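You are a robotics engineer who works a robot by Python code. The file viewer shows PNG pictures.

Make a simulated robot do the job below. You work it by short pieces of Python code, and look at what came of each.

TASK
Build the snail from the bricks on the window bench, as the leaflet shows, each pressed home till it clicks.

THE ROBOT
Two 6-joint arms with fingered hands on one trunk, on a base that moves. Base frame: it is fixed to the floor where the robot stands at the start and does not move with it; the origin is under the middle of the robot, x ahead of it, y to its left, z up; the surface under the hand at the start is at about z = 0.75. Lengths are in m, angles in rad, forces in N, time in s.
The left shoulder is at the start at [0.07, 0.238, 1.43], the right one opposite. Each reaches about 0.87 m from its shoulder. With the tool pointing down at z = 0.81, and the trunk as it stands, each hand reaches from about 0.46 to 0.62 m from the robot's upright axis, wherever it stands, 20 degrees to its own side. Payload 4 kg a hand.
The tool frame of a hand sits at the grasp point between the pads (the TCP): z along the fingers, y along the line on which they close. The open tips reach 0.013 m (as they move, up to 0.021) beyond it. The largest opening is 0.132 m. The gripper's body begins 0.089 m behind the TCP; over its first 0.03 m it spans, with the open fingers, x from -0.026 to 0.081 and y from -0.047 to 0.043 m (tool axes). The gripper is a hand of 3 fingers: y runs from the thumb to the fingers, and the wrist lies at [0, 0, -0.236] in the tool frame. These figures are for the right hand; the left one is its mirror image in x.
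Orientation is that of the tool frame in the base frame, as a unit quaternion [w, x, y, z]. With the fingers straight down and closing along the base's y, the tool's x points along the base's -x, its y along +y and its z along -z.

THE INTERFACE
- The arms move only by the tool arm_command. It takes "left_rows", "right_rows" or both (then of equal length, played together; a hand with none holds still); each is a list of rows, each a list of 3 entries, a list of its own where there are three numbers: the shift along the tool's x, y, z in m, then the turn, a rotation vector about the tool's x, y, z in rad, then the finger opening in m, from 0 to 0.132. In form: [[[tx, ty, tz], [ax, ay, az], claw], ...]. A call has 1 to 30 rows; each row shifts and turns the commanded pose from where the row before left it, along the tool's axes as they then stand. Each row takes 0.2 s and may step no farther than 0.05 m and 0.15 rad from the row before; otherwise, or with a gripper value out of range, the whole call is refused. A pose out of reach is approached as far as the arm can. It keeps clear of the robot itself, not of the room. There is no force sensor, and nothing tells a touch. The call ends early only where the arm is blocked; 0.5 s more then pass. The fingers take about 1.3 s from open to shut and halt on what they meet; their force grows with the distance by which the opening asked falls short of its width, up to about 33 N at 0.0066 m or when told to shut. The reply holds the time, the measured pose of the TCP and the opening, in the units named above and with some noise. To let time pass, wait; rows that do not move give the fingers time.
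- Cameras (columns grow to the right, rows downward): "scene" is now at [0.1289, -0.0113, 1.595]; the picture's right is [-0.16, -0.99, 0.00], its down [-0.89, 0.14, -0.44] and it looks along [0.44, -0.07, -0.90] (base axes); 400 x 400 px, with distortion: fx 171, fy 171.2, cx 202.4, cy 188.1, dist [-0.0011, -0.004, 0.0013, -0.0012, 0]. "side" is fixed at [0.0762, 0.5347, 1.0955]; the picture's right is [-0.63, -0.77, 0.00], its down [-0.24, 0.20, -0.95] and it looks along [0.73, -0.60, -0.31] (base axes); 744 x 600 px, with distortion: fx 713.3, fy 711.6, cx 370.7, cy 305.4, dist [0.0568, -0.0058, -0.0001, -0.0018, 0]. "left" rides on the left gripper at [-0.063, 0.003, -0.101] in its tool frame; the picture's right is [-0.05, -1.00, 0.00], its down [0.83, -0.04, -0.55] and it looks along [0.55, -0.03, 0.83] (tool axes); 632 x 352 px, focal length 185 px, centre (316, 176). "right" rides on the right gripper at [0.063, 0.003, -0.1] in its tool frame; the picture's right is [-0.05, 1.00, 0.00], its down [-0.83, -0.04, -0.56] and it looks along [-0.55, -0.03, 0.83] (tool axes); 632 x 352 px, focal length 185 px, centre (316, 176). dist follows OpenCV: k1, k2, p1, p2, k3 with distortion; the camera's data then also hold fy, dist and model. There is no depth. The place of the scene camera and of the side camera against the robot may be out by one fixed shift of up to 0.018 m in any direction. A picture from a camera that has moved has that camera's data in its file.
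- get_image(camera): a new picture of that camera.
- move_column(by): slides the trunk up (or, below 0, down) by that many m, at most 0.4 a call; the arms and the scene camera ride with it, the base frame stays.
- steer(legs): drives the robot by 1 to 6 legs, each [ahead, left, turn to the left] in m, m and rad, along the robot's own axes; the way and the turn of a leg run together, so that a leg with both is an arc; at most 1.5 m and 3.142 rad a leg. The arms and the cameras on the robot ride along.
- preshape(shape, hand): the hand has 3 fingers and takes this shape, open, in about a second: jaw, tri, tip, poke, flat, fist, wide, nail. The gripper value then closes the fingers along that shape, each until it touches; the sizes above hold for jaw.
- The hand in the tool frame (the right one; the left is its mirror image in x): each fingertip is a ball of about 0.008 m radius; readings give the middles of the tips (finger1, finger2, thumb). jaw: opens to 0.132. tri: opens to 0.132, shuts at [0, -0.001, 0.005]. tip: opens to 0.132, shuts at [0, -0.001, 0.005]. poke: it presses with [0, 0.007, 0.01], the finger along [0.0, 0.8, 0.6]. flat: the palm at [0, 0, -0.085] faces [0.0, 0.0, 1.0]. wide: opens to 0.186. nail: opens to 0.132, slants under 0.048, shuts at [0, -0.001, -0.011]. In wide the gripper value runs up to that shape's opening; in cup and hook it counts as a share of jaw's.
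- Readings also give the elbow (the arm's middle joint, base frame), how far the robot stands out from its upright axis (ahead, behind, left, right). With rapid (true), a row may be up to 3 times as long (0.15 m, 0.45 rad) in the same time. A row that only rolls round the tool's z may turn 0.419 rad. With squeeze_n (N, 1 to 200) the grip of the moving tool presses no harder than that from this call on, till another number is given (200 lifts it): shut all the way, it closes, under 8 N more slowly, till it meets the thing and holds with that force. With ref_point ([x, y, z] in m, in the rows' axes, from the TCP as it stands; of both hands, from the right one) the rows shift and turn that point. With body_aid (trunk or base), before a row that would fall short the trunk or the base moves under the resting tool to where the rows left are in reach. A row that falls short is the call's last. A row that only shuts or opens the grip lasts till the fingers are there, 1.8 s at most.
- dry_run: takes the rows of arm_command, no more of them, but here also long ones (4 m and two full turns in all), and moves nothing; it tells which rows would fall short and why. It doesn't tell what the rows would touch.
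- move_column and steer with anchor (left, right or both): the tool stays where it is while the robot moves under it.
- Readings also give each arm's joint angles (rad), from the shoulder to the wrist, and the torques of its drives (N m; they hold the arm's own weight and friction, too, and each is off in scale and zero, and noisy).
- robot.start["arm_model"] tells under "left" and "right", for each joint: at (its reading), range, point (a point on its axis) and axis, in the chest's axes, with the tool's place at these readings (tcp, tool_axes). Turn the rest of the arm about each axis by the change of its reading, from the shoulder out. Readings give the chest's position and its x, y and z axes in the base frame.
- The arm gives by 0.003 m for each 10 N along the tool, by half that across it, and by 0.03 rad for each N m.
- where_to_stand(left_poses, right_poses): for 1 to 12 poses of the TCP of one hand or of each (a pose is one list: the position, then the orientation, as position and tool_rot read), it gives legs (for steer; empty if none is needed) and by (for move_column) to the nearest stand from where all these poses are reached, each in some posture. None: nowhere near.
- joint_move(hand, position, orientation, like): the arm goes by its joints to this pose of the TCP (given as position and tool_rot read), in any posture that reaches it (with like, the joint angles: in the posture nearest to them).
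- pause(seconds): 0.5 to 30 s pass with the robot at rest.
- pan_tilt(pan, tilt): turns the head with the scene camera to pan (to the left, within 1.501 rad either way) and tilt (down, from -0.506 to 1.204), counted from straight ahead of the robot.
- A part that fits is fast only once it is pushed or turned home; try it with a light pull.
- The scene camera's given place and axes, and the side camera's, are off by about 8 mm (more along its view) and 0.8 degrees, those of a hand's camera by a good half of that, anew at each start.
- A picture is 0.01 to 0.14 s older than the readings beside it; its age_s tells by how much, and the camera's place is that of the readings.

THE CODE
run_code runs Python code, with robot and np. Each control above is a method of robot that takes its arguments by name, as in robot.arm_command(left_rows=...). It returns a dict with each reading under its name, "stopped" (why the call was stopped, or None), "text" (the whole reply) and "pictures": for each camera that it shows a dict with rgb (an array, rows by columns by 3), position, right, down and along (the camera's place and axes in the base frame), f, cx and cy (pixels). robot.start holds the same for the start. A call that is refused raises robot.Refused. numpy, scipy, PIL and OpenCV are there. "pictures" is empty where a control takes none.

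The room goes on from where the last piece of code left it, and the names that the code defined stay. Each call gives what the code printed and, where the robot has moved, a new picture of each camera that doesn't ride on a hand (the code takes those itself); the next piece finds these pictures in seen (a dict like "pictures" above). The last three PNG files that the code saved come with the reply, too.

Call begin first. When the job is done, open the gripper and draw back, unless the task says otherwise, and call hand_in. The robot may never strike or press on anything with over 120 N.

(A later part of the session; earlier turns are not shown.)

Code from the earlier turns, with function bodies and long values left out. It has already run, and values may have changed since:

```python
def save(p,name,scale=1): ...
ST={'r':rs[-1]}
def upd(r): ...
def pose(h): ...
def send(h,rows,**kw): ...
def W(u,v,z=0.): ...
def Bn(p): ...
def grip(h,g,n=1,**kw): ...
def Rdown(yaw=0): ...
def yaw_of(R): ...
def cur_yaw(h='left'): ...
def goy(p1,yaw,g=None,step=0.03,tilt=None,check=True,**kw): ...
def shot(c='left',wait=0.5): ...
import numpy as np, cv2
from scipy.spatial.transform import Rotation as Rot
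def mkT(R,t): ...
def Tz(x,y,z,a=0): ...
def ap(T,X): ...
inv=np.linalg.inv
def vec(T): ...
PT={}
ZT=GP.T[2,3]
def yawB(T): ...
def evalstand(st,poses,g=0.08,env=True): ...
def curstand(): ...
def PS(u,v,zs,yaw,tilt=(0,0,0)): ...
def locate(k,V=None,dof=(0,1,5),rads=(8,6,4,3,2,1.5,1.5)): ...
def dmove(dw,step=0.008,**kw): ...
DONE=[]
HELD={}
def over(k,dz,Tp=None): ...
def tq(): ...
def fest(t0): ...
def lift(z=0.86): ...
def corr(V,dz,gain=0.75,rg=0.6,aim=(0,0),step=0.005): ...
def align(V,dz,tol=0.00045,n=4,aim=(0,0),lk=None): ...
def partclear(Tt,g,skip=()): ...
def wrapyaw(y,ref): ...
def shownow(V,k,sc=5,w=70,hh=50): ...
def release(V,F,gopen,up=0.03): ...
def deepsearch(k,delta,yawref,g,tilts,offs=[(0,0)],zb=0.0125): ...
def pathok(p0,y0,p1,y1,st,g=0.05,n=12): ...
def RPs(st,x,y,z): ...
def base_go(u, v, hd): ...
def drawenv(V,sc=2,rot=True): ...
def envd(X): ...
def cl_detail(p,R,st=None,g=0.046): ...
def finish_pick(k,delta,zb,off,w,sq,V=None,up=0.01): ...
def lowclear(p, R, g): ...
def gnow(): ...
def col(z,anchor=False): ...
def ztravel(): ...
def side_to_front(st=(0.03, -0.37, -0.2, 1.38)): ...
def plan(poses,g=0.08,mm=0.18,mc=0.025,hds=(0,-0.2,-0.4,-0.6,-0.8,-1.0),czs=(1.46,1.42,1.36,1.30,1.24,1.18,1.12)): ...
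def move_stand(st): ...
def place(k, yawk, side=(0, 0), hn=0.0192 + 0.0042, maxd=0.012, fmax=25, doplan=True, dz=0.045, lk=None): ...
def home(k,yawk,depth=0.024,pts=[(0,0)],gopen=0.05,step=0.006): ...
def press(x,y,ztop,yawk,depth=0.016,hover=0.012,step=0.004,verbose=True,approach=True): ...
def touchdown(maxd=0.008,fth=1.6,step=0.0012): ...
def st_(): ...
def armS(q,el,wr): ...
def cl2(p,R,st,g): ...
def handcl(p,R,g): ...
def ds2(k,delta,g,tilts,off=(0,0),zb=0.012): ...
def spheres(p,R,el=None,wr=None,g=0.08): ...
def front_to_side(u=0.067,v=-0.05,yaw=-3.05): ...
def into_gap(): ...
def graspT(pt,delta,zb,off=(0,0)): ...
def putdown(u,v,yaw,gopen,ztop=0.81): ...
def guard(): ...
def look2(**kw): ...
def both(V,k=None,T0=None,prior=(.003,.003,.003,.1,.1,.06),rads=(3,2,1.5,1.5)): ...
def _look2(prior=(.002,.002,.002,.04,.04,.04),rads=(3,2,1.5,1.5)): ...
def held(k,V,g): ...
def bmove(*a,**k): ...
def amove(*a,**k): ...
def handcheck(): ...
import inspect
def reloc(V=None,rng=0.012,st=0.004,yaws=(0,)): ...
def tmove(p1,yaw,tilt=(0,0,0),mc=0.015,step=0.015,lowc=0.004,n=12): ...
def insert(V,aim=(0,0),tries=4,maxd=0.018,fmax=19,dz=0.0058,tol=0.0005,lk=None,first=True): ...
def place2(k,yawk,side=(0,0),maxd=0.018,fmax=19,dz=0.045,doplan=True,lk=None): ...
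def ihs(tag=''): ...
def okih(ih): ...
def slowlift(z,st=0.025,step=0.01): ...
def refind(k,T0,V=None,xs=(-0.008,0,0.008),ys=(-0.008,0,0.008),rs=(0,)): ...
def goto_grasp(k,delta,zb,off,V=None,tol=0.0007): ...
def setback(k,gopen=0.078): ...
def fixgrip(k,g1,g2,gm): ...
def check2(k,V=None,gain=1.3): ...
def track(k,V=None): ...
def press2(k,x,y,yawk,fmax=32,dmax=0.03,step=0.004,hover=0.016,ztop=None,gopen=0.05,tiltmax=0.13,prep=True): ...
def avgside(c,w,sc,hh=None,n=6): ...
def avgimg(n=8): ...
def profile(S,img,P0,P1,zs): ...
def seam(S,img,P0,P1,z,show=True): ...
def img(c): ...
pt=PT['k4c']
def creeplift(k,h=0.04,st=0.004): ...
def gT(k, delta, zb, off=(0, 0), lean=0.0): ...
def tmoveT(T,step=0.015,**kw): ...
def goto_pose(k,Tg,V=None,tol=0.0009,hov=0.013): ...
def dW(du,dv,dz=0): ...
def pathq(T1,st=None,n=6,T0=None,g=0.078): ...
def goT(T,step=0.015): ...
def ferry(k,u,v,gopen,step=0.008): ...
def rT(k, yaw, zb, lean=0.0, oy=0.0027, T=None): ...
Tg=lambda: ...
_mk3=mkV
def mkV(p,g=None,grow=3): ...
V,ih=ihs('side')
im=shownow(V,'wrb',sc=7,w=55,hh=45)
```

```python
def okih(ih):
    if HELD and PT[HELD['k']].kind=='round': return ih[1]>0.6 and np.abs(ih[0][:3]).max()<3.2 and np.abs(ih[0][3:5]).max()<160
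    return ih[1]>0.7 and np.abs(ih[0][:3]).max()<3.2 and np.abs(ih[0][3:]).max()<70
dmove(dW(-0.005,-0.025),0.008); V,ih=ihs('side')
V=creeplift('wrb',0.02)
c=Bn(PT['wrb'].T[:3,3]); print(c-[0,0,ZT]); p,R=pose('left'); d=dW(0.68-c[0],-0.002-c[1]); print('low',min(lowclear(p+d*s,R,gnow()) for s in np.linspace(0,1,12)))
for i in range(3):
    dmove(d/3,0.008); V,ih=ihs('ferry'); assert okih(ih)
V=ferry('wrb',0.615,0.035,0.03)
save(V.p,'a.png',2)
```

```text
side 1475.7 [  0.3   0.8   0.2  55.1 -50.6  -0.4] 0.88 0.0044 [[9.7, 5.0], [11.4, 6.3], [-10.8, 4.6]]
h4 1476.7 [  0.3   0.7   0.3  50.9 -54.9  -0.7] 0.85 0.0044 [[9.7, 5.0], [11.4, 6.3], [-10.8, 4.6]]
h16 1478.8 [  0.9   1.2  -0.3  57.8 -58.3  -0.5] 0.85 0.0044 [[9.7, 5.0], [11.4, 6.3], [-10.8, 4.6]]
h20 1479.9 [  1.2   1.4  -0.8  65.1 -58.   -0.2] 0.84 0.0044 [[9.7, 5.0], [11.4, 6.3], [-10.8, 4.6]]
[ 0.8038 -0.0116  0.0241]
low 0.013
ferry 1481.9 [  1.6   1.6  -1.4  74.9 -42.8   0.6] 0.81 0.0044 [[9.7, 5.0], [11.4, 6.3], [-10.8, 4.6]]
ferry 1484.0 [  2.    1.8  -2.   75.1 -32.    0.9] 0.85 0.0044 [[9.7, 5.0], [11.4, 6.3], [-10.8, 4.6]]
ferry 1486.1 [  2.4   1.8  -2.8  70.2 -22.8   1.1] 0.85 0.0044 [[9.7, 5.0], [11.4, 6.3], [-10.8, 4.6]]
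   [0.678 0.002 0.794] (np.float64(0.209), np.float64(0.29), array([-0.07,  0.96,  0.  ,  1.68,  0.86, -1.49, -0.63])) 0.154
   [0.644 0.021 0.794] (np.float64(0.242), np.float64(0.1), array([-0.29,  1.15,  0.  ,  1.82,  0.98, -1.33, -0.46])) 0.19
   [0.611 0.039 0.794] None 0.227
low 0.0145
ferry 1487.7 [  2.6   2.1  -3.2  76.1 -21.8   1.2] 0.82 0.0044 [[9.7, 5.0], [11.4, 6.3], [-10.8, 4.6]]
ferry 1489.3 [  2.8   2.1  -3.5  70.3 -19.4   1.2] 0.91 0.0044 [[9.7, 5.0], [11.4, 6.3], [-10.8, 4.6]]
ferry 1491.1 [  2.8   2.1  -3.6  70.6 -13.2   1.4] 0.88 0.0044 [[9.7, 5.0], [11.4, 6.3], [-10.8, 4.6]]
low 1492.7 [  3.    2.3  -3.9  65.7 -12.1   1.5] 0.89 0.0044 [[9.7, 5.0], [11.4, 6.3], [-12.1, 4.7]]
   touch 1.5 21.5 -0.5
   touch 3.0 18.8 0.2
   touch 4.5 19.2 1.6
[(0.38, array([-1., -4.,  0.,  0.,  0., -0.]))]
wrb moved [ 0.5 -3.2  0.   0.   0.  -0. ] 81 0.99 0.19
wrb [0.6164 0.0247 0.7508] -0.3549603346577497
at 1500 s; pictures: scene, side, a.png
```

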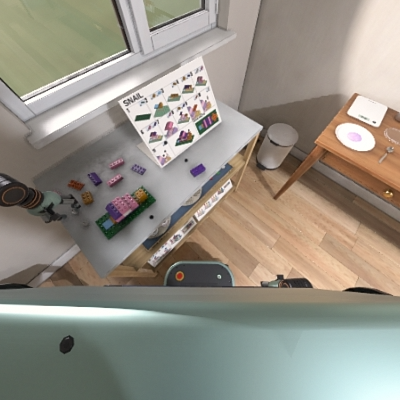

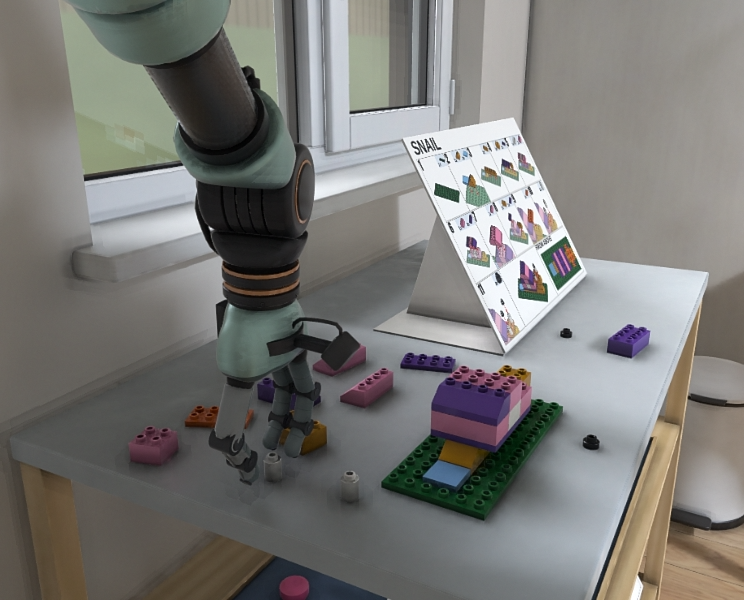

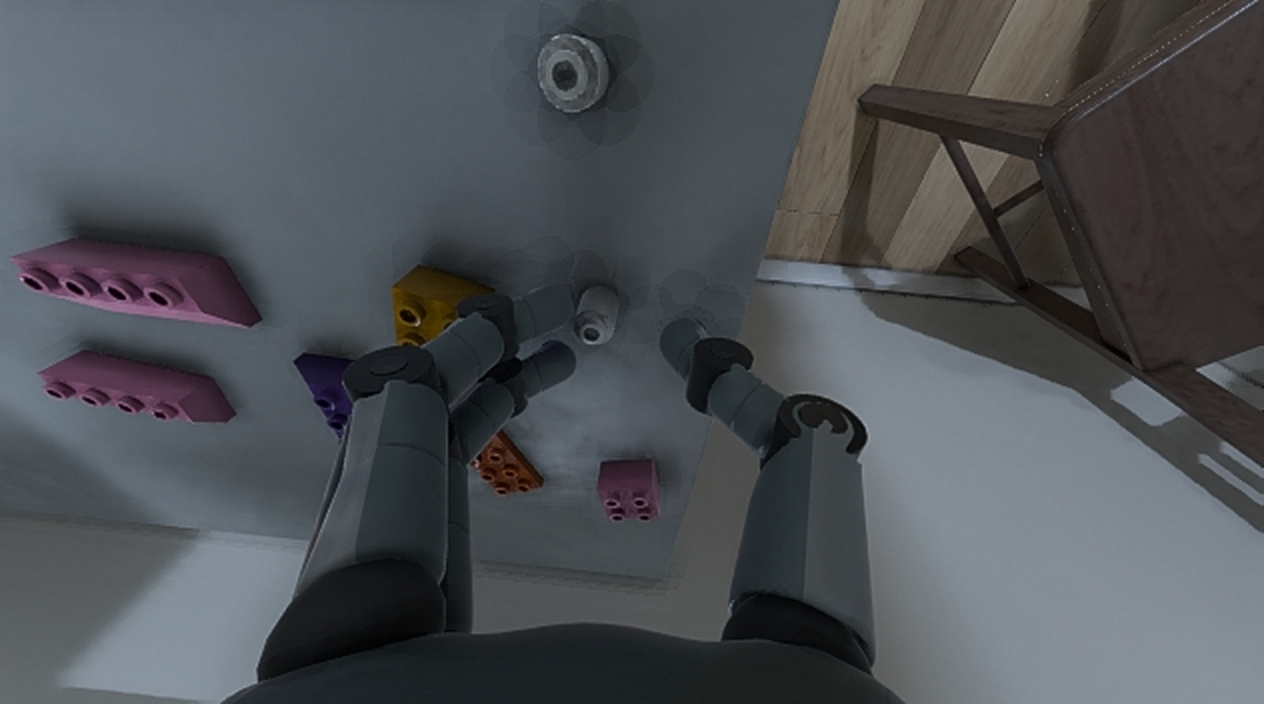

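```python
print(curstand(),ST['r']['left_joint angles'])
col(1.32); print(curstand(),Bn(pose('left')[0]))
col(1.38,True); goy(W(0.60,-0.08,0.90),-2.6,step=0.02); print(curstand(),Bn(pose('left')[0]),ST['r']['left_joint angles'])
goy(RPs(curstand(),0.42,0.33,0.90),-2.4,step=0.02); print(Bn(pose('left')[0]))
bmove(0.008,-0.2); bmove(hd=-0.2); bmove(0.03,-0.44); print(curstand(),Bn(pose('left')[0]),cur_yaw())
pt=PT['psb']; c=Bn(pt.T[:3,3]); print(plan(PS(c[0],c[1],[0.765,0.86],-1.6)+PS(0.477,-0.153,[0.81,0.87],-1.57),g=0.078))
```

```text
[ 0.0137 -0.0547 -0.802   1.2305] [-0.705, 1.597, 0.0, 1.871, 1.274, -0.806, -0.286]
[ 0.0138 -0.0546 -0.802   1.3202] [0.6151 0.0356 0.8699]
Traceback (most recent call last):
  File "code172", line 3, in <module>
    col(1.38,True); goy(W(0.60,-0.08,0.90),-2.6,step=0.02); print(curstand(),Bn(pose('left')[0]),ST['r']['left_joint angles'])
                    ~~~^^^^^^^^^^^^^^^^^^^^^^^^^^^^^^^^^^^
  File "code24", line 20, in goy
    if 'would fall' in t: raise RuntimeError(t.split('\n')[0])
                          ^^^^^^^^^^^^^^^^^^^^^^^^^^^^^^^^^^^^
RuntimeError: left hand would fall short: row 5 (row 5: joint 1 at its end (1 is at the shoulder); short by 0.017 m and 0.07 rad; another posture of the arm reaches the last pose; with body_aid the robot looks for a place from which the rows are in reach)
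at 1503 s; pictures: scene, side
```

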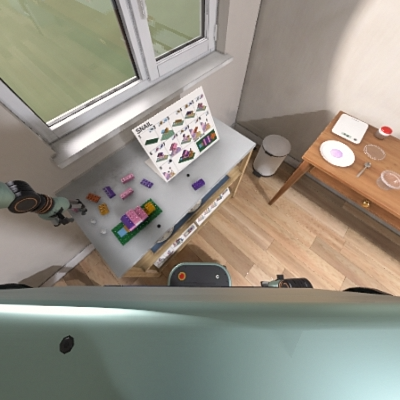

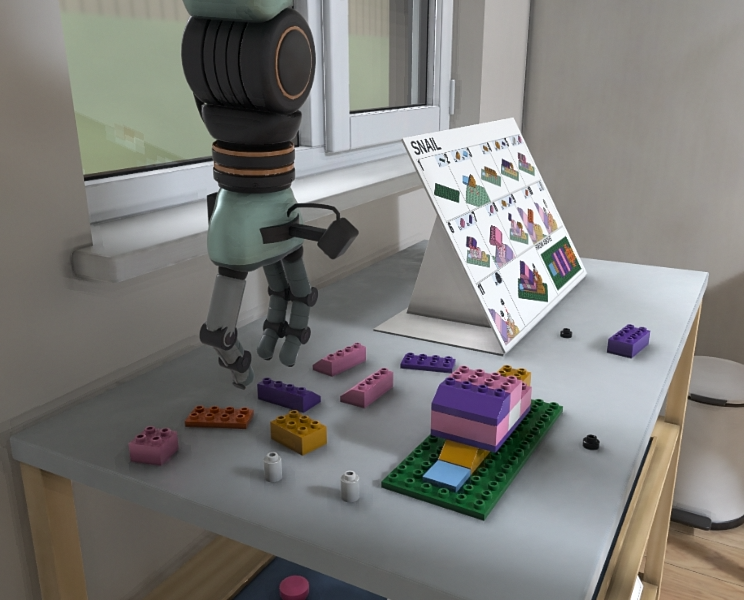

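```python
print(curstand(),Bn(pose('left')[0]),ST['r']['left_joint angles'],cur_yaw())
for tgt in [(0.68,-0.03,0.87),(0.66,-0.10,0.87)]:
    print(tgt); pathq(mkT(Rdown(-3.0),W(*tgt)),None,5,g=0.03)
```

```text
[ 0.0138 -0.0546 -0.802   1.3629] [0.6155 0.0356 0.8706] [-1.138, 2.044, 0.0, 1.772, 1.379, -0.307, -0.035] -3.0949212730034152
(0.68, -0.03, 0.87)
   [0.616 0.036 0.871] (np.float64(0.281), np.float64(0.15), array([-0.42,  1.1 ,  0.  ,  1.77,  0.99, -1.16, -0.52])) 0.218
   [0.632 0.019 0.87 ] (np.float64(0.262), np.float64(0.29), array([-0.25,  0.96,  0.  ,  1.69,  0.92, -1.32, -0.59])) 0.199
   [0.648 0.003 0.87 ] (np.float64(0.243), np.float64(0.39), array([-0.11,  0.86,  0.  ,  1.6 ,  0.84, -1.44, -0.65])) 0.181
   [ 0.664 -0.014  0.87 ] (np.float64(0.223), np.float64(0.48), array([ 0.03,  0.77,  0.  ,  1.5 ,  0.76, -1.53, -0.7 ])) 0.163
   [ 0.68 -0.03  0.87] (np.float64(0.202), np.float64(0.42), array([ 0.15,  0.69,  0.  ,  1.39,  0.68, -1.59, -0.74])) 0.145
(0.66, -0.1, 0.87)
   [0.616 0.036 0.871] (np.float64(0.281), np.float64(0.15), array([-0.42,  1.1 ,  0.  ,  1.77,  0.99, -1.16, -0.52])) 0.218
   [0.627 0.002 0.87 ] (np.float64(0.267), np.float64(0.35), array([-0.2 ,  0.9 ,  0.  ,  1.71,  0.86, -1.38, -0.59])) 0.204
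   [ 0.638 -0.032  0.87 ] (np.float64(0.252), np.float64(0.48), array([-0.03,  0.74,  0.  ,  1.62,  0.73, -1.53, -0.64])) 0.191
   [ 0.649 -0.066  0.87 ] (np.float64(0.237), np.float64(0.38), array([ 0.12,  0.61,  0.  ,  1.51,  0.6 , -1.62, -0.68])) 0.178
   [ 0.66 -0.1   0.87] (np.float64(0.222), np.float64(0.33), array([ 0.26,  0.5 ,  0.  ,  1.39,  0.49, -1.67, -0.72])) 0.165
at 1503 s; pictures: none, as the robot has not moved
```

```python
col(1.46); r=ST['r']; print(Bn(pose('left')[0]))
pT=W(0.64,0.01,pose('left')[0][2]); q=cl2(pT,pose('left')[1],curstand(),0.03)[2]; print(q)
upd(robot.joint_move(hand='left',position=[float(x) for x in pT],orientation=r['left_tool_rot'],like=[float(x) for x in q]))
print(curstand(),Bn(pose('left')[0]),ST['r']['left_joint angles'],cur_yaw())
```

```text
[0.6145 0.0342 0.9664]
[-0.2141  0.9282  0.      1.6714  0.8872 -1.3212 -0.6377]
[ 0.0137 -0.0547 -0.802   1.4601] [0.6405 0.01   0.9673] [-0.206, 0.927, 0.0, 1.67, 0.883, -1.328, -0.637] -3.095191269696465
at 1508 s; pictures: scene, side
```

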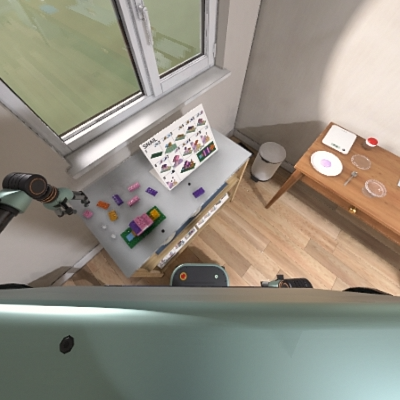

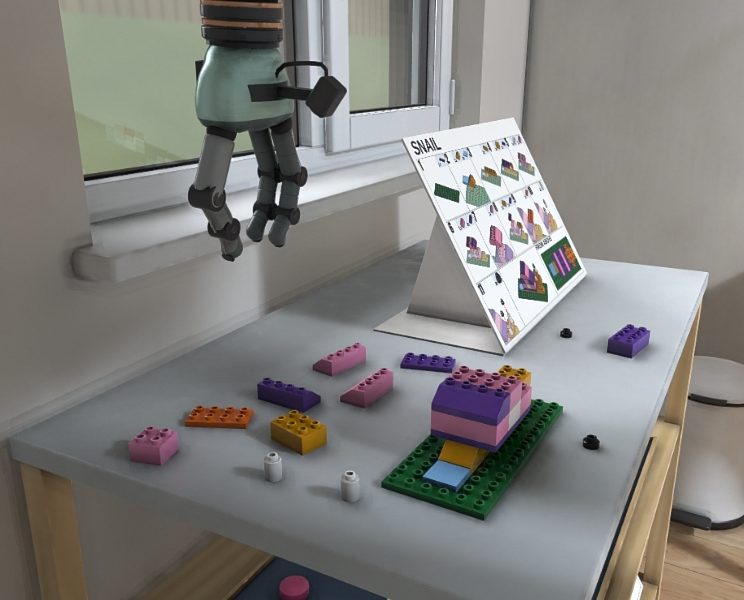

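```python
col(1.39); amove(RPs(curstand(),0.42,0.33,0.90),-2.4); print(Bn(pose('left')[0]))
bmove(0.008,-0.2); bmove(hd=-0.2); bmove(0.03,-0.44); print(curstand(),Bn(pose('left')[0]),cur_yaw())
pt=PT['psb']; c=Bn(pt.T[:3,3]); 
for cz in (1.34,1.31,1.28,1.25):
    st=curstand(); st[3]=cz
    a=evalstand(st,PS(c[0],c[1],[0.765,0.86],-1.6),0.078); b=evalstand(st,PS(0.477,-0.153,[0.81,0.87],-1.57),0.078)
    print(cz,a[:2],b[:2],None if b[2] is None else b[2][:,1])
```

```text
[ 0.5431 -0.1274  0.8995]
base [ 0.0015 -0.198  -0.806 ]
base [ 0.0003 -0.2    -0.189 ]
base [ 0.0326 -0.4371 -0.186 ]
[ 0.0326 -0.4371 -0.186   1.393 ] [ 0.5112 -0.1867  0.9002] -1.7913464813533373
1.34 (-1, -1) (np.float64(0.2238651840176813), np.float64(0.16886690316597472)) [0.4441 0.5429]
1.31 (-1, -1) (np.float64(0.16262218719492183), np.float64(0.16886690316597472)) [0.4913 0.5985]
1.28 (np.float64(0.06861594847812898), np.float64(0.08702663905114948)) (np.float64(0.10686955996145175), np.float64(0.16886690316597472)) [0.5429 0.6572]
1.25 (np.float64(0.19425350522017085), np.float64(0.08702663905114948)) (np.float64(0.05632611144681299), np.float64(0.16886690316597472)) [0.5985 0.7171]
at 1518 s; pictures: scene, side
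```

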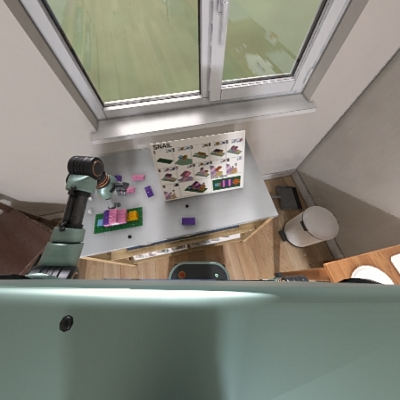

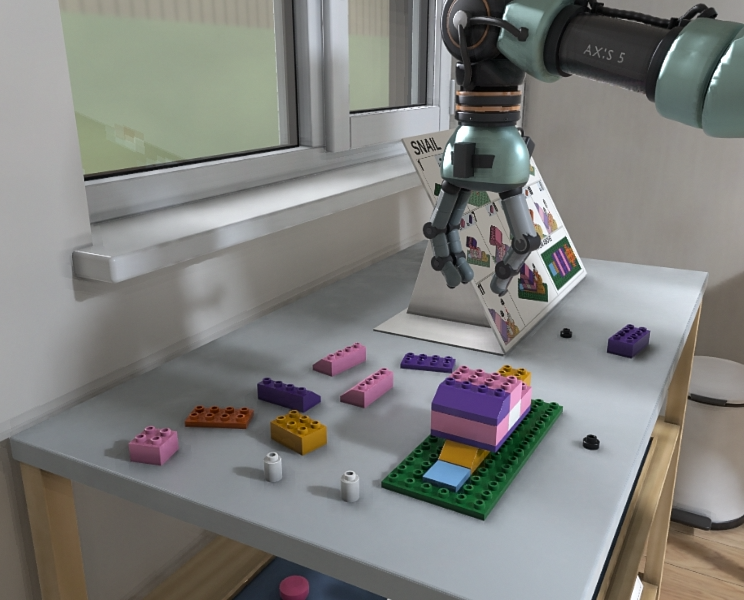

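```python
grip('left',0.078); amove(W(0.63,-0.11,0.87),-1.6); col(1.255,True)
amove(np.r_[pt.T[:2,3],0.84],-1.6); amove(np.r_[pt.T[:2,3],0.81],-1.6)
V=locate('psb'); print(partclear(graspT(pt,np.pi,0.0088,(0.0023,0)),0.078,['psb']))
V=goto_grasp('psb',np.pi,0.0088,(0.0023,0),V); V=fixgrip('psb',0.066,0.0585,0.062); V=creeplift('psb',0.04)
print('fingers in part',(ap(inv(HELD['T']),np.array(ST['r']['left_fingertips']))*1000).round(1))
slowlift(0.83,st=0.025,step=0.005); amove(W(0.63,-0.13,0.84),-1.58,step=0.01); col(1.35,True); V,ih=ihs('col'); assert okih(ih)
slowlift(0.865,st=0.025,step=0.006)
Tt=over('psb',0.045); print(Bn(Tt[:3,3]),yaw_of(Tt[:3,:3]))
amove(np.r_[Tt[:2,3],0.865],yaw_of(Tt[:3,:3]),step=0.01); V,ih=ihs('over'); assert okih(ih)
V=look2(rads=(6,4,3,2,1.5)); save(shownow(V,'psb',sc=4,w=100,hh=70),'a.png')
```

```text
psb moved [ 0.1  0.4  0.   0.   0.  -0.1] 302 0.95 0.14
(0.0185, 'ksb')
psb moved [-0.  0.  0.  0.  0.  0.] 302 0.95 0.14
psb moved [ 0.1 -0.1  0.   0.   0.  -0.2] 294 0.95 0.13
psb moved [ 0.5 -0.3  0.   0.   0.  -0.1] 286 0.93 0.17
  grasp err [ 0.4 -0.1  0.9 -1.6 -1.4  6. ]
psb moved [ 0.   0.2  0.   0.   0.  10.4] 248 0.92 0.18
h4 1535.4 [-0.5  0.   0.8  0.2 15.9  3.3] 0.94 0.0595 [[37.9, 4.8], [37.9, 5.1], [-39.3, 4.3]]
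h16 1537.6 [-0.6 -0.   0.9 -2.  21.2  2.2] 0.93 0.0595 [[37.9, 4.8], [37.9, 5.1], [-39.3, 4.3]]
h28 1539.8 [-0.5  0.   0.9 -1.3 18.   2.8] 0.94 0.0595 [[37.9, 4.8], [37.9, 5.1], [-39.3, 4.3]]
h40 1541.7 [-0.5  0.1  0.8  1.  18.2  3.5] 0.93 0.0595 [[37.9, 4.8], [37.9, 5.1], [-39.3, 4.3]]
fingers in part [[-10.1 -38.2   8.9]
 [ 13.4 -38.4   9. ]
 [  1.6  38.9   9.6]]
lift 1543.6 [-0.5  0.1  0.8  1.9 18.4  3.2] 0.93 0.0595 [[37.9, 4.8], [37.9, 5.1], [-39.3, 4.3]]
col 1548.0 [-0.5  0.   0.7  2.3 19.9  4.1] 0.93 0.0595 [[37.9, 4.8], [37.9, 5.1], [-39.3, 4.3]]
lift 1549.7 [-0.4  0.   0.7  2.8 20.4  4.7] 0.92 0.0595 [[37.9, 4.8], [37.9, 5.1], [-39.3, 4.3]]
[ 0.4775 -0.1515  0.861 ] -1.5778464447894938
over 1554.4 [-0.6 -0.   0.9  2.3 22.4  4.6] 0.89 0.0595 [[37.9, 4.8], [37.9, 5.1], [-39.3, 4.3]]
  psb [-0.2 -0.7 49.1 -3.7 10.6 -3.9] 0.83 0.89
at 1555 s; pictures: scene, side, a.png
```

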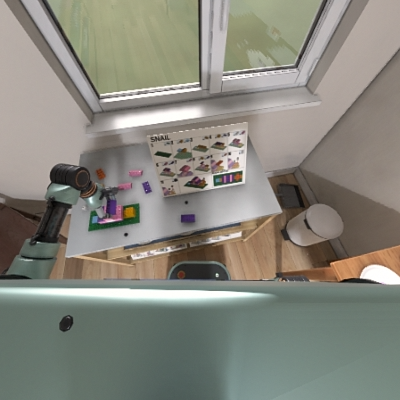

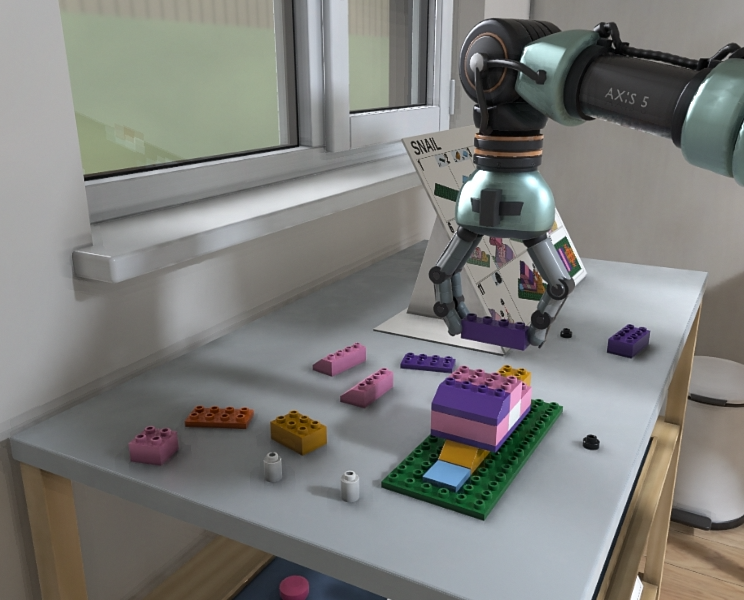

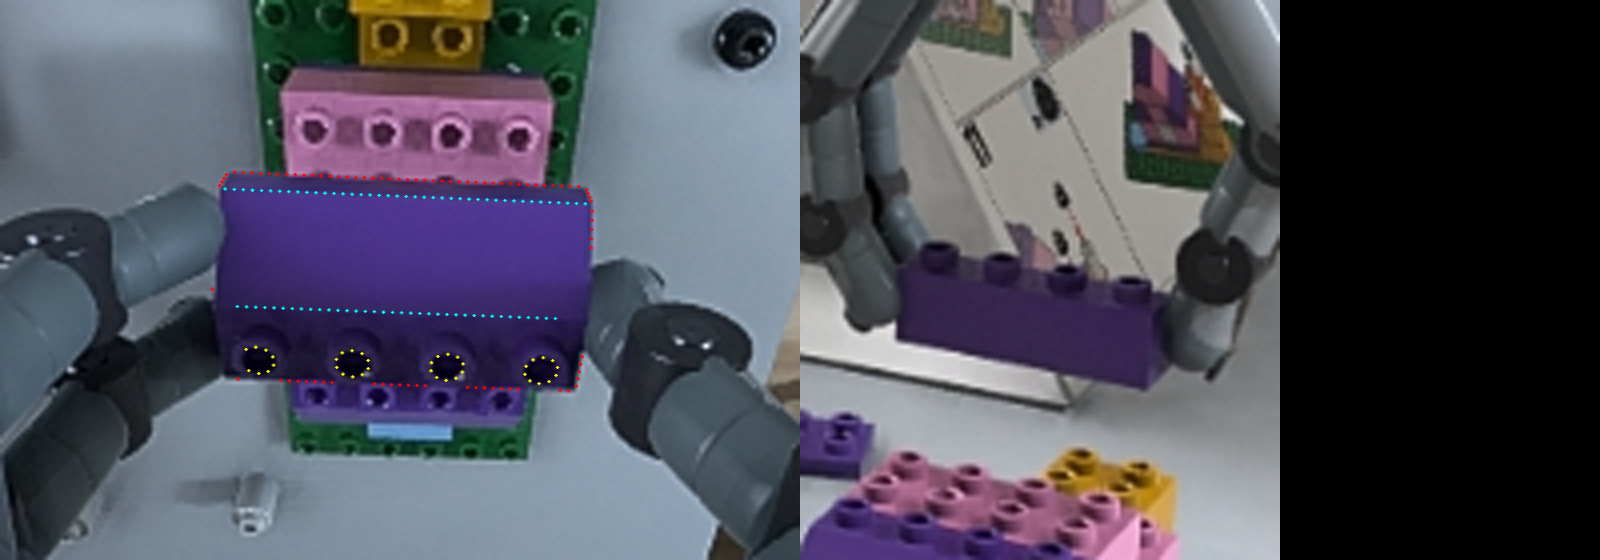

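```python
s=np.array([-1.,0])
corr(V,0.03,gain=1,rg=1,aim=s*0.002); V=look2()
V=align(V,0.0262,aim=s*0.0018,tol=0.001,n=2); V=align(V,0.016,aim=s*0.0015,tol=0.001,n=1); V=align(V,0.010,aim=s*0.001,tol=0.001,n=1)
V=insert(V,aim=s*0.0001,maxd=0.006,fmax=6)
save(shownow(V,'psb',sc=4,w=100,hh=70),'a.png'); print(V.err*1000,V.F)
print('fingers in part',(ap(inv(HELD['T']),np.array(ST['r']['left_fingertips']))*1000).round(1))
```

```text
psb [-1.5 -0.4 30.1 -5.1 -1.6  3.7] 0.83 0.89
  psb [-2.5 -0.4 26.3  3.5  0.2 -4.6] 0.83 0.89
  psb [-0.7  0.8 15.9  3.5  3.9 -4.8] 0.82 0.9
  psb [-2.   0.3 10.7  5.8  5.2  3.7] 0.83 0.9
  psb [-0.2  0.1  4.9 -1.  -0.9  3.8] 0.89 0.91
  psb [-0.2 -0.   3.8  1.9  0.9  0.2] 0.8 0.9
    d 2 F 1.7
  psb [-0.4  0.   3.6  1.1  3.6 -1.6] 0.77 0.9
    d 4 F 4.5
  psb [-0.1 -0.1  3.4 -0.2  4.2 -0. ] 0.77 0.9
    d 6 F 4.0
[-0.1472 -0.0794  3.3929 -0.1744  4.1736 -0.0457] 4.006536384692299
fingers in part [[ -9.7 -38.3   6.6]
 [ 13.4 -37.9   8.4]
 [  1.7  39.2   8. ]]
at 1565 s; pictures: scene, side, a.png
```

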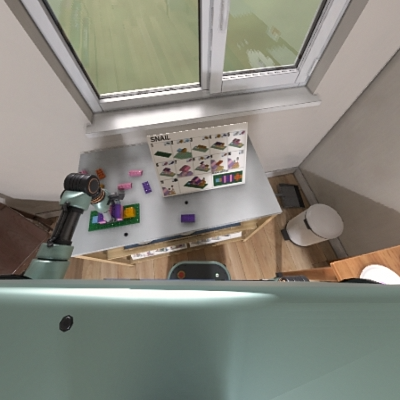

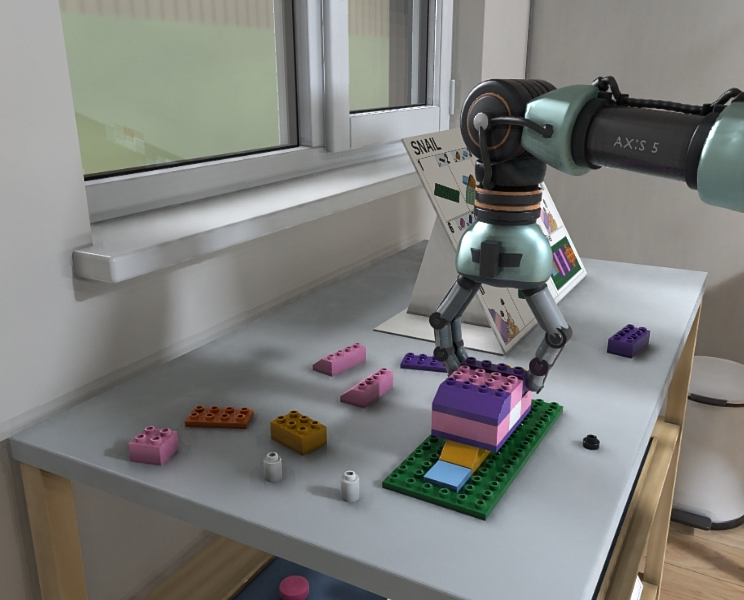

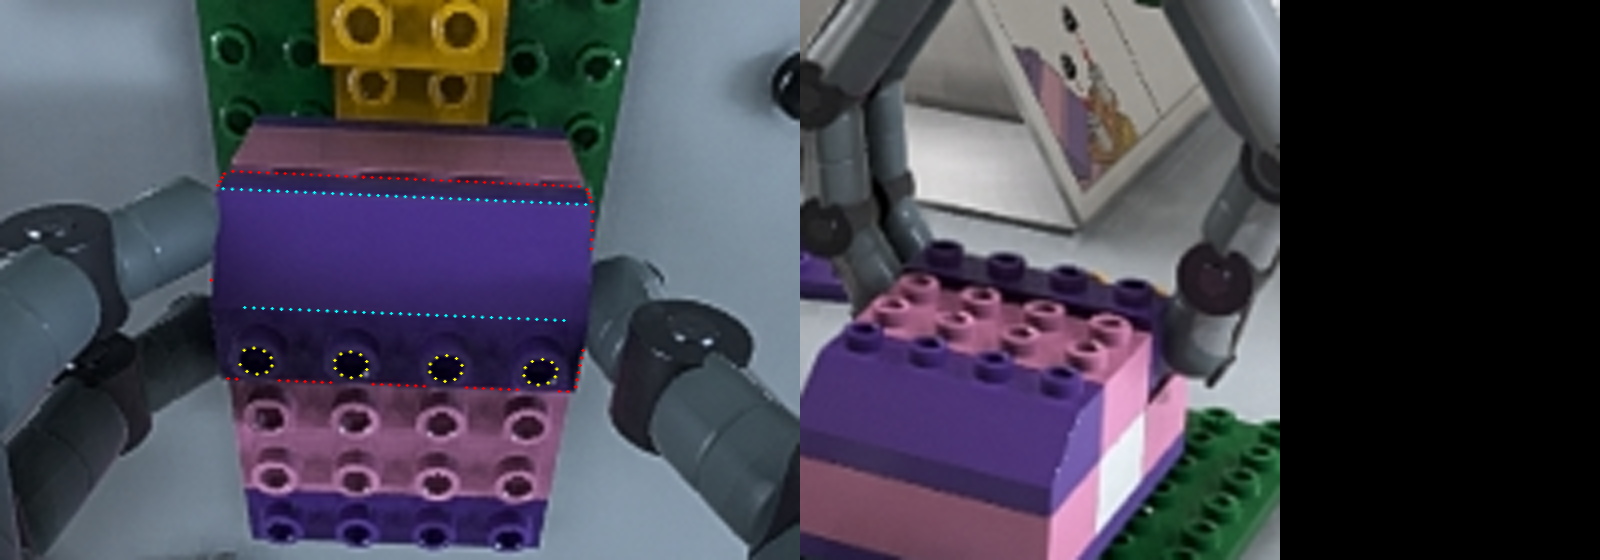

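```python
def pushmore(V,maxd=0.014,fmax=22,step=0.003,zdone=0.0006):
    t0=V.t0; d=0
    while d<maxd-1e-6:
        r=dmove([0,0,-step],0.002); d+=step; V=look2(); F=fest(t0); print('    d',round(d*1000),'F',round(F,1))
        if V.err[2]<zdone or F>fmax or r['stopped'] or np.abs(V.err[3:5]).max()>0.12: break
        if (ap(inv(HELD['T']),np.array(ST['r']['left_fingertips']))[:,2]).min()<0.002: print('fingers low'); break
    V.F=F; V.t0=t0; return V
t0=V.t0; grip('left',0.053); send('left',[[[0,0,0],[0,0,0],0.053]]*2); print(ST['r']['left_grip_width']); HELD['w']=ST['r']['left_grip_width']
V=look2(); V.t0=t0
V=pushmore(V)
save(shownow(V,'psb',sc=4,w=100,hh=70),'a.png'); print(V.err*1000,V.F)
```

```text
0.0575
  psb [-0.1 -0.1  3.4  1.7  4.   0.2] 0.78 0.9
      plate [-0.1  0.   0.7  0.3] inhand [-0.6 -0.4  2.8  6.2 28.1  3.5] 0.0575
  psb [-0.3 -0.1  3.3  2.7 13.7  1. ] 0.76 0.9
      plate [0.9 0.3 0.3 0.7] inhand [-0.6 -0.4  3.1  8.7 38.7  4.8] 0.0575
    d 3 F 8.3
  psb [-0.2 -0.1  3.1 -1.9 11.5 -0. ] 0.77 0.9
      plate [ 0.   0.   0.3 -0.3] inhand [-0.5 -0.3  3.4  5.7 37.4  3.6] 0.0572
    d 6 F 11.8
  psb [-0.2 -0.1  2.9 -5.  18.1 -0.9] 0.78 0.9
      plate [-1.3 -0.7  0.7 -2.7] inhand [-0.6 -0.   3.9  5.  43.3  3.5] 0.0575
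    d 9 F 17.6
  psb [-0.1 -0.1  0.4 -9.5 12.2 -0.1] 0.81 0.9
      plate [ 0.9 -0.2  0.7  1.3] inhand [-0.5  0.   4.   1.  37.6  4.3] 0.0577
    d 12 F 19.2
[-0.0835 -0.0897  0.4482 -9.4847 12.2217 -0.0522] 19.164761247028284
at 1571 s; pictures: scene, side, a.png
```

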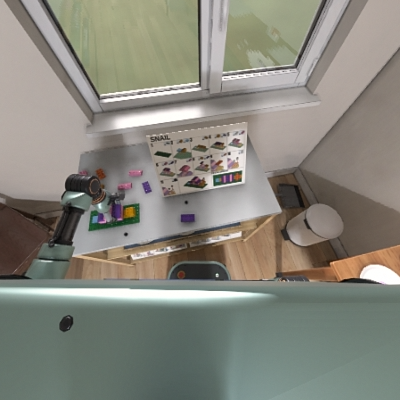

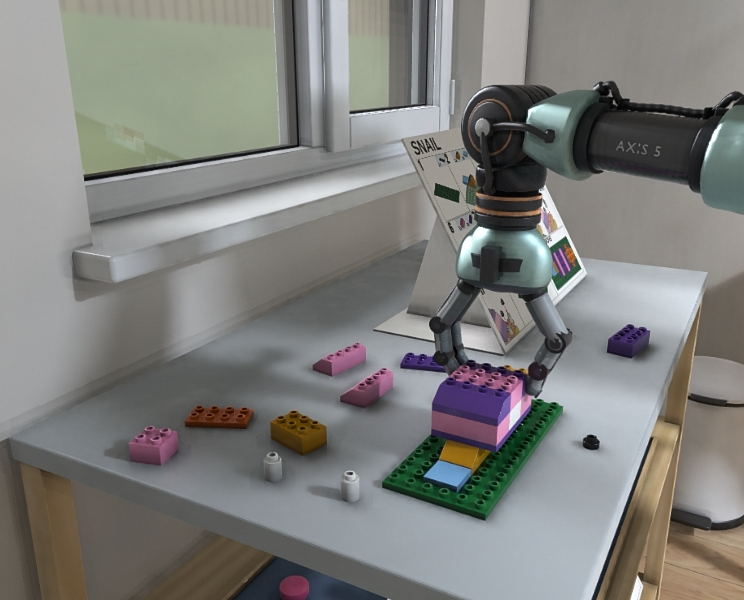

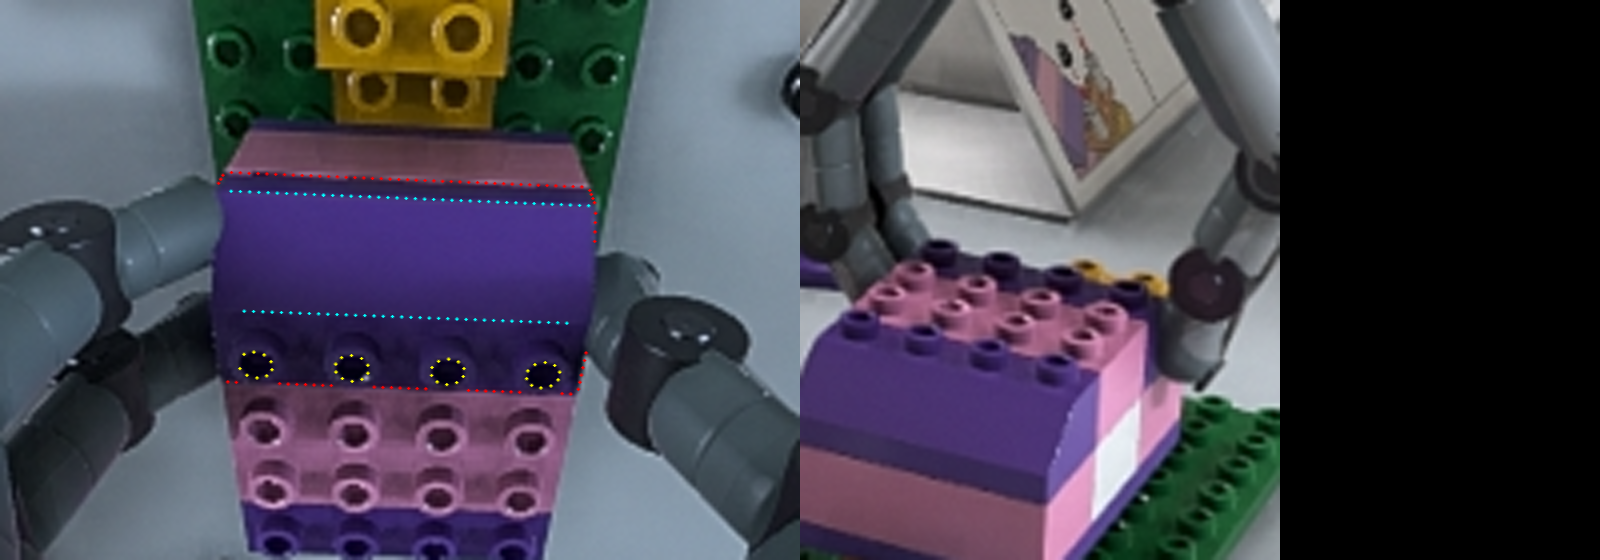

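```python
V=pushmore(V,maxd=0.009,fmax=27,zdone=-1)
release(V,V.F,0.078,up=0.034); V=check2('psb'); save(V.img,'a.png'); print(V.err*1000)
```

```text
psb [  0.2  -0.   -0.   -2.3 -10.7  -0.6] 0.81 0.9
      plate [-0.2  1.1  0.1 -0.5] inhand [-0.1  0.1  4.4  8.6 15.9  3.4] 0.0577
    d 3 F 21.8
  psb [  0.4   0.8  -7.6  -8.2   2.2 -18.3] 0.31 0.89
      plate [ 0.1 -1.5  0.3  2.6] inhand [  0.2   1.3   3.6   3.8  27.6 -14.2] 0.057
Traceback (most recent call last):
  File "code179", line 1, in <module>
    V=pushmore(V,maxd=0.009,fmax=27,zdone=-1)
  File "code178", line 4, in pushmore
    r=dmove([0,0,-step],0.002); d+=step; V=look2(); F=fest(t0); print('    d',round(d*1000),'F',round(F,1))
                                           ~~~~~^^
  File "code97", line 15, in look2
    if BI['inl']<0.62 or BI['plate']<0.6: raise RuntimeError('poor fit %s'%BI)
                                          ^^^^^^^^^^^^^^^^^^^^^^^^^^^^^^^^^^^^
RuntimeError: poor fit {'inl': 0.31, 'plate': 0.89, 'sd': array([0.0008, 0.0004, 0.0005, 0.02  , 0.0332, 0.0189])}
at 1574 s; pictures: scene, side
```

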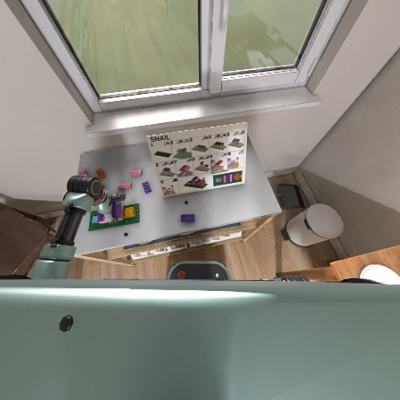

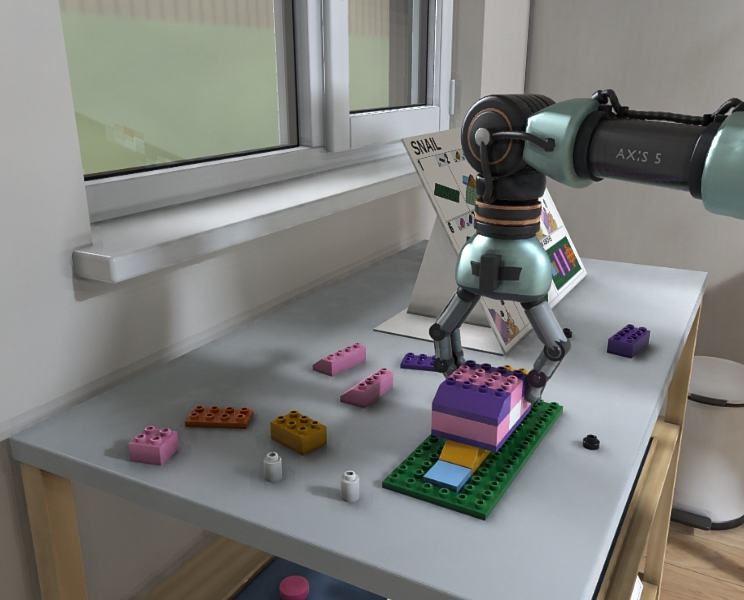

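```python
dmove([0,0,0.004],0.003); grip('left',0.08); HELD.clear(); dmove([0,0,0.045],0.008)
V=check2('psb'); save(V.img,'a.png'); print(V.err*1000)
```

```text
psb plate [ 0.2  0.8 -0.3 -2.1] 0.89
  psb [-0.1 -0.   0.1 -3.5 10.2 -3.8] 0.83 0.9
  psb [-0.1 -0.   0.1 -3.6  9.6 -4. ] 0.83 0.9
  psb [-0.1 -0.   0.1 -3.6 10.1 -3.8] 0.83 0.9
[-0.0868 -0.0463  0.0647 -3.5187 10.2087 -3.8286]
at 1578 s; pictures: scene, side, a.png
```

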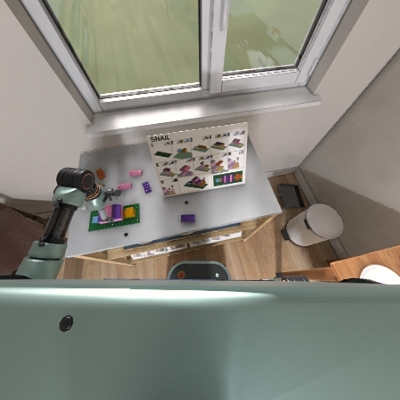

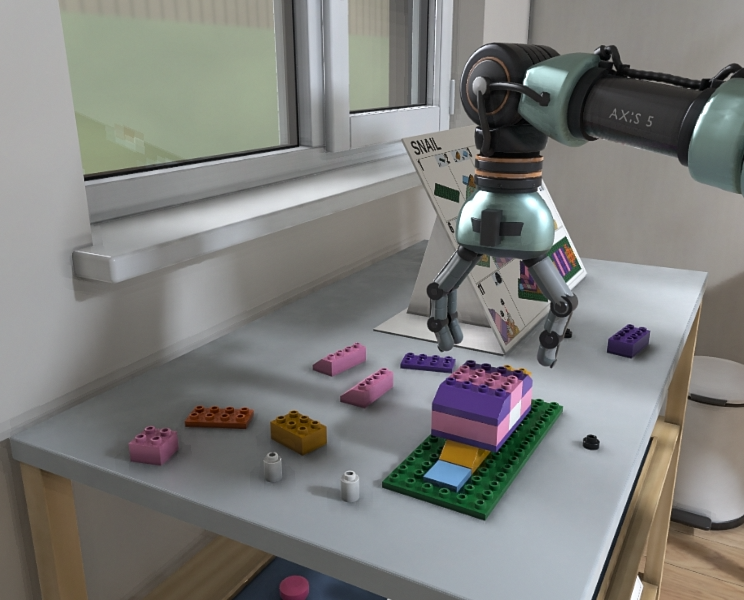

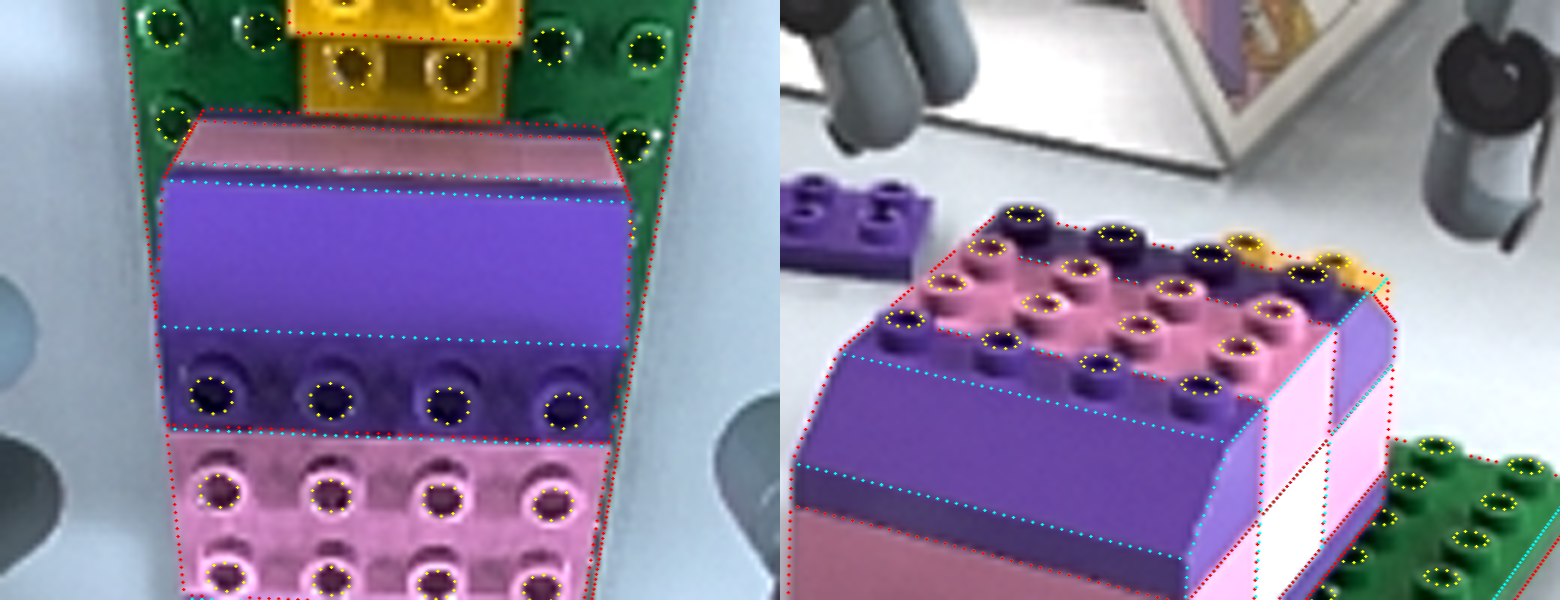

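```python
DONE.append('psb'); ZSAFE=0.885; lift(0.885)
pt=PT['ksa']; c=Bn(pt.T[:3,3]); yw=wrapyaw(yawB(pt.T),-3.1)
print(plan(PS(c[0],c[1],[0.765,0.84],yw),g=0.078)); st=curstand(); st[3]=1.25; print(evalstand(st,PS(c[0],c[1],[0.765,0.84],yw),0.078)[:2])
grip('left',0.078); amove(W(0.62,-0.16,0.88),-2.4); amove(W(0.64,-0.17,0.85),yw); col(1.25,True)
amove(np.r_[pt.T[:2,3],0.84],yw); amove(np.r_[pt.T[:2,3],0.81],yw)
V=locate('ksa'); print(partclear(graspT(pt,0,0.0088,(0.0023,0)),0.078,['ksa']))
V=goto_grasp('ksa',0,0.0088,(0.0023,0),V); V=fixgrip('ksa',0.066,0.0585,0.062); V=creeplift('ksa',0.04)
print('fingers in part',(ap(inv(HELD['T']),np.array(ST['r']['left_fingertips']))*1000).round(1))
slowlift(0.82,st=0.025,step=0.005); amove(W(0.64,-0.15,0.825),-2.4,step=0.01); V,ih=ihs('turn'); assert okih(ih)
col(1.36,True); V,ih=ihs('col'); assert okih(ih)
amove(W(0.60,-0.12,0.84),-1.58,step=0.01); slowlift(0.872,st=0.025,step=0.006)
Tt=over('ksa',0.035); print(Bn(Tt[:3,3]),yaw_of(Tt[:3,:3]))
amove(np.r_[Tt[:2,3],0.872],yaw_of(Tt[:3,:3]),step=0.01); V,ih=ihs('over'); assert okih(ih)
V=look2(rads=(6,4,3,2,1.5)); save(shownow(V,'ksa',sc=4,w=100,hh=70),'a.png')
```

```text
(array([ 0.0326, -0.4371, -0.186 ,  1.24  ]), np.float64(0.2163482193098396), np.float64(0.07931826155250901))
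(np.float64(0.23851997011914097), np.float64(0.07931826155250901))
ksa moved [-1.   0.7  0.   0.   0.   1. ] 318 0.91 0.21
(0.0328, 'p24')
ksa moved [0. 0. 0. 0. 0. 0.] 318 0.91 0.2
ksa moved [ 0.2 -0.7  0.   0.   0.   0. ] 318 0.9 0.28
ksa moved [1.4 0.3 0.  0.  0.  0.4] 318 0.91 0.21
  grasp err [-0.4 -0.7 -0.3  2.3 -0.3  6.5]
ksa moved [-0.2 -0.5  0.   0.   0.   0.7] 258 0.9 0.21
h4 1597.0 [ 0.4  0.2  0.8  2.9 -8.8  1.9] 0.95 0.0596 [[36.7, 4.5], [36.9, 5.2], [-39.2, 3.5]]
h16 1599.4 [ 0.5  0.2  0.9  3.6 -6.9  1.7] 0.95 0.0596 [[36.7, 4.5], [36.9, 5.2], [-39.2, 3.5]]
h28 1602.0 [ 0.5  0.2  0.9  3.7 -4.4  1.1] 0.93 0.0596 [[36.7, 4.5], [36.9, 5.2], [-39.2, 3.5]]
h40 1604.3 [ 0.4  0.3  0.9  4.6 -3.1  0.6] 0.94 0.0596 [[36.7, 4.5], [36.9, 5.2], [-39.2, 3.5]]
fingers in part [[ 14.   37.5   7.7]
 [-10.4  37.6   7.1]
 [  2.3 -38.5   9. ]]
lift 1606.0 [ 0.3  0.2  0.7  3.5 -3.4  0. ] 0.93 0.0596 [[36.7, 4.5], [36.9, 5.2], [-39.2, 3.5]]
turn 1608.9 [ 0.4  0.3  0.9  1.4 -1.7  1.8] 0.95 0.0596 [[36.7, 4.5], [36.9, 5.2], [-39.2, 3.5]]
col 1611.6 [ 0.5  0.2  1.  -1.6 -2.2  3.8] 0.96 0.0596 [[36.7, 4.5], [36.9, 5.2], [-39.2, 3.5]]
lift 1615.4 [0.3 0.2 0.7 1.8 4.3 6.5] 0.94 0.0596 [[36.7, 4.5], [36.9, 5.2], [-39.2, 3.5]]
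lift 1616.6 [ 0.3  0.1  0.6 -0.2  3.3  6.6] 0.94 0.0596 [[36.7, 4.5], [36.9, 5.2], [-39.2, 3.5]]
[ 0.4772 -0.1074  0.8689] -1.5661596873457848
over 1620.6 [ 0.1  0.2  0.4 -0.1  2.1  3.6] 0.94 0.0596 [[36.7, 4.5], [36.9, 5.2], [-39.2, 3.5]]
  ksa [ 0.8 -1.5 38.7 -2.5  2.8 -4.1] 0.87 0.88
at 1621 s; pictures: scene, side, a.png
```

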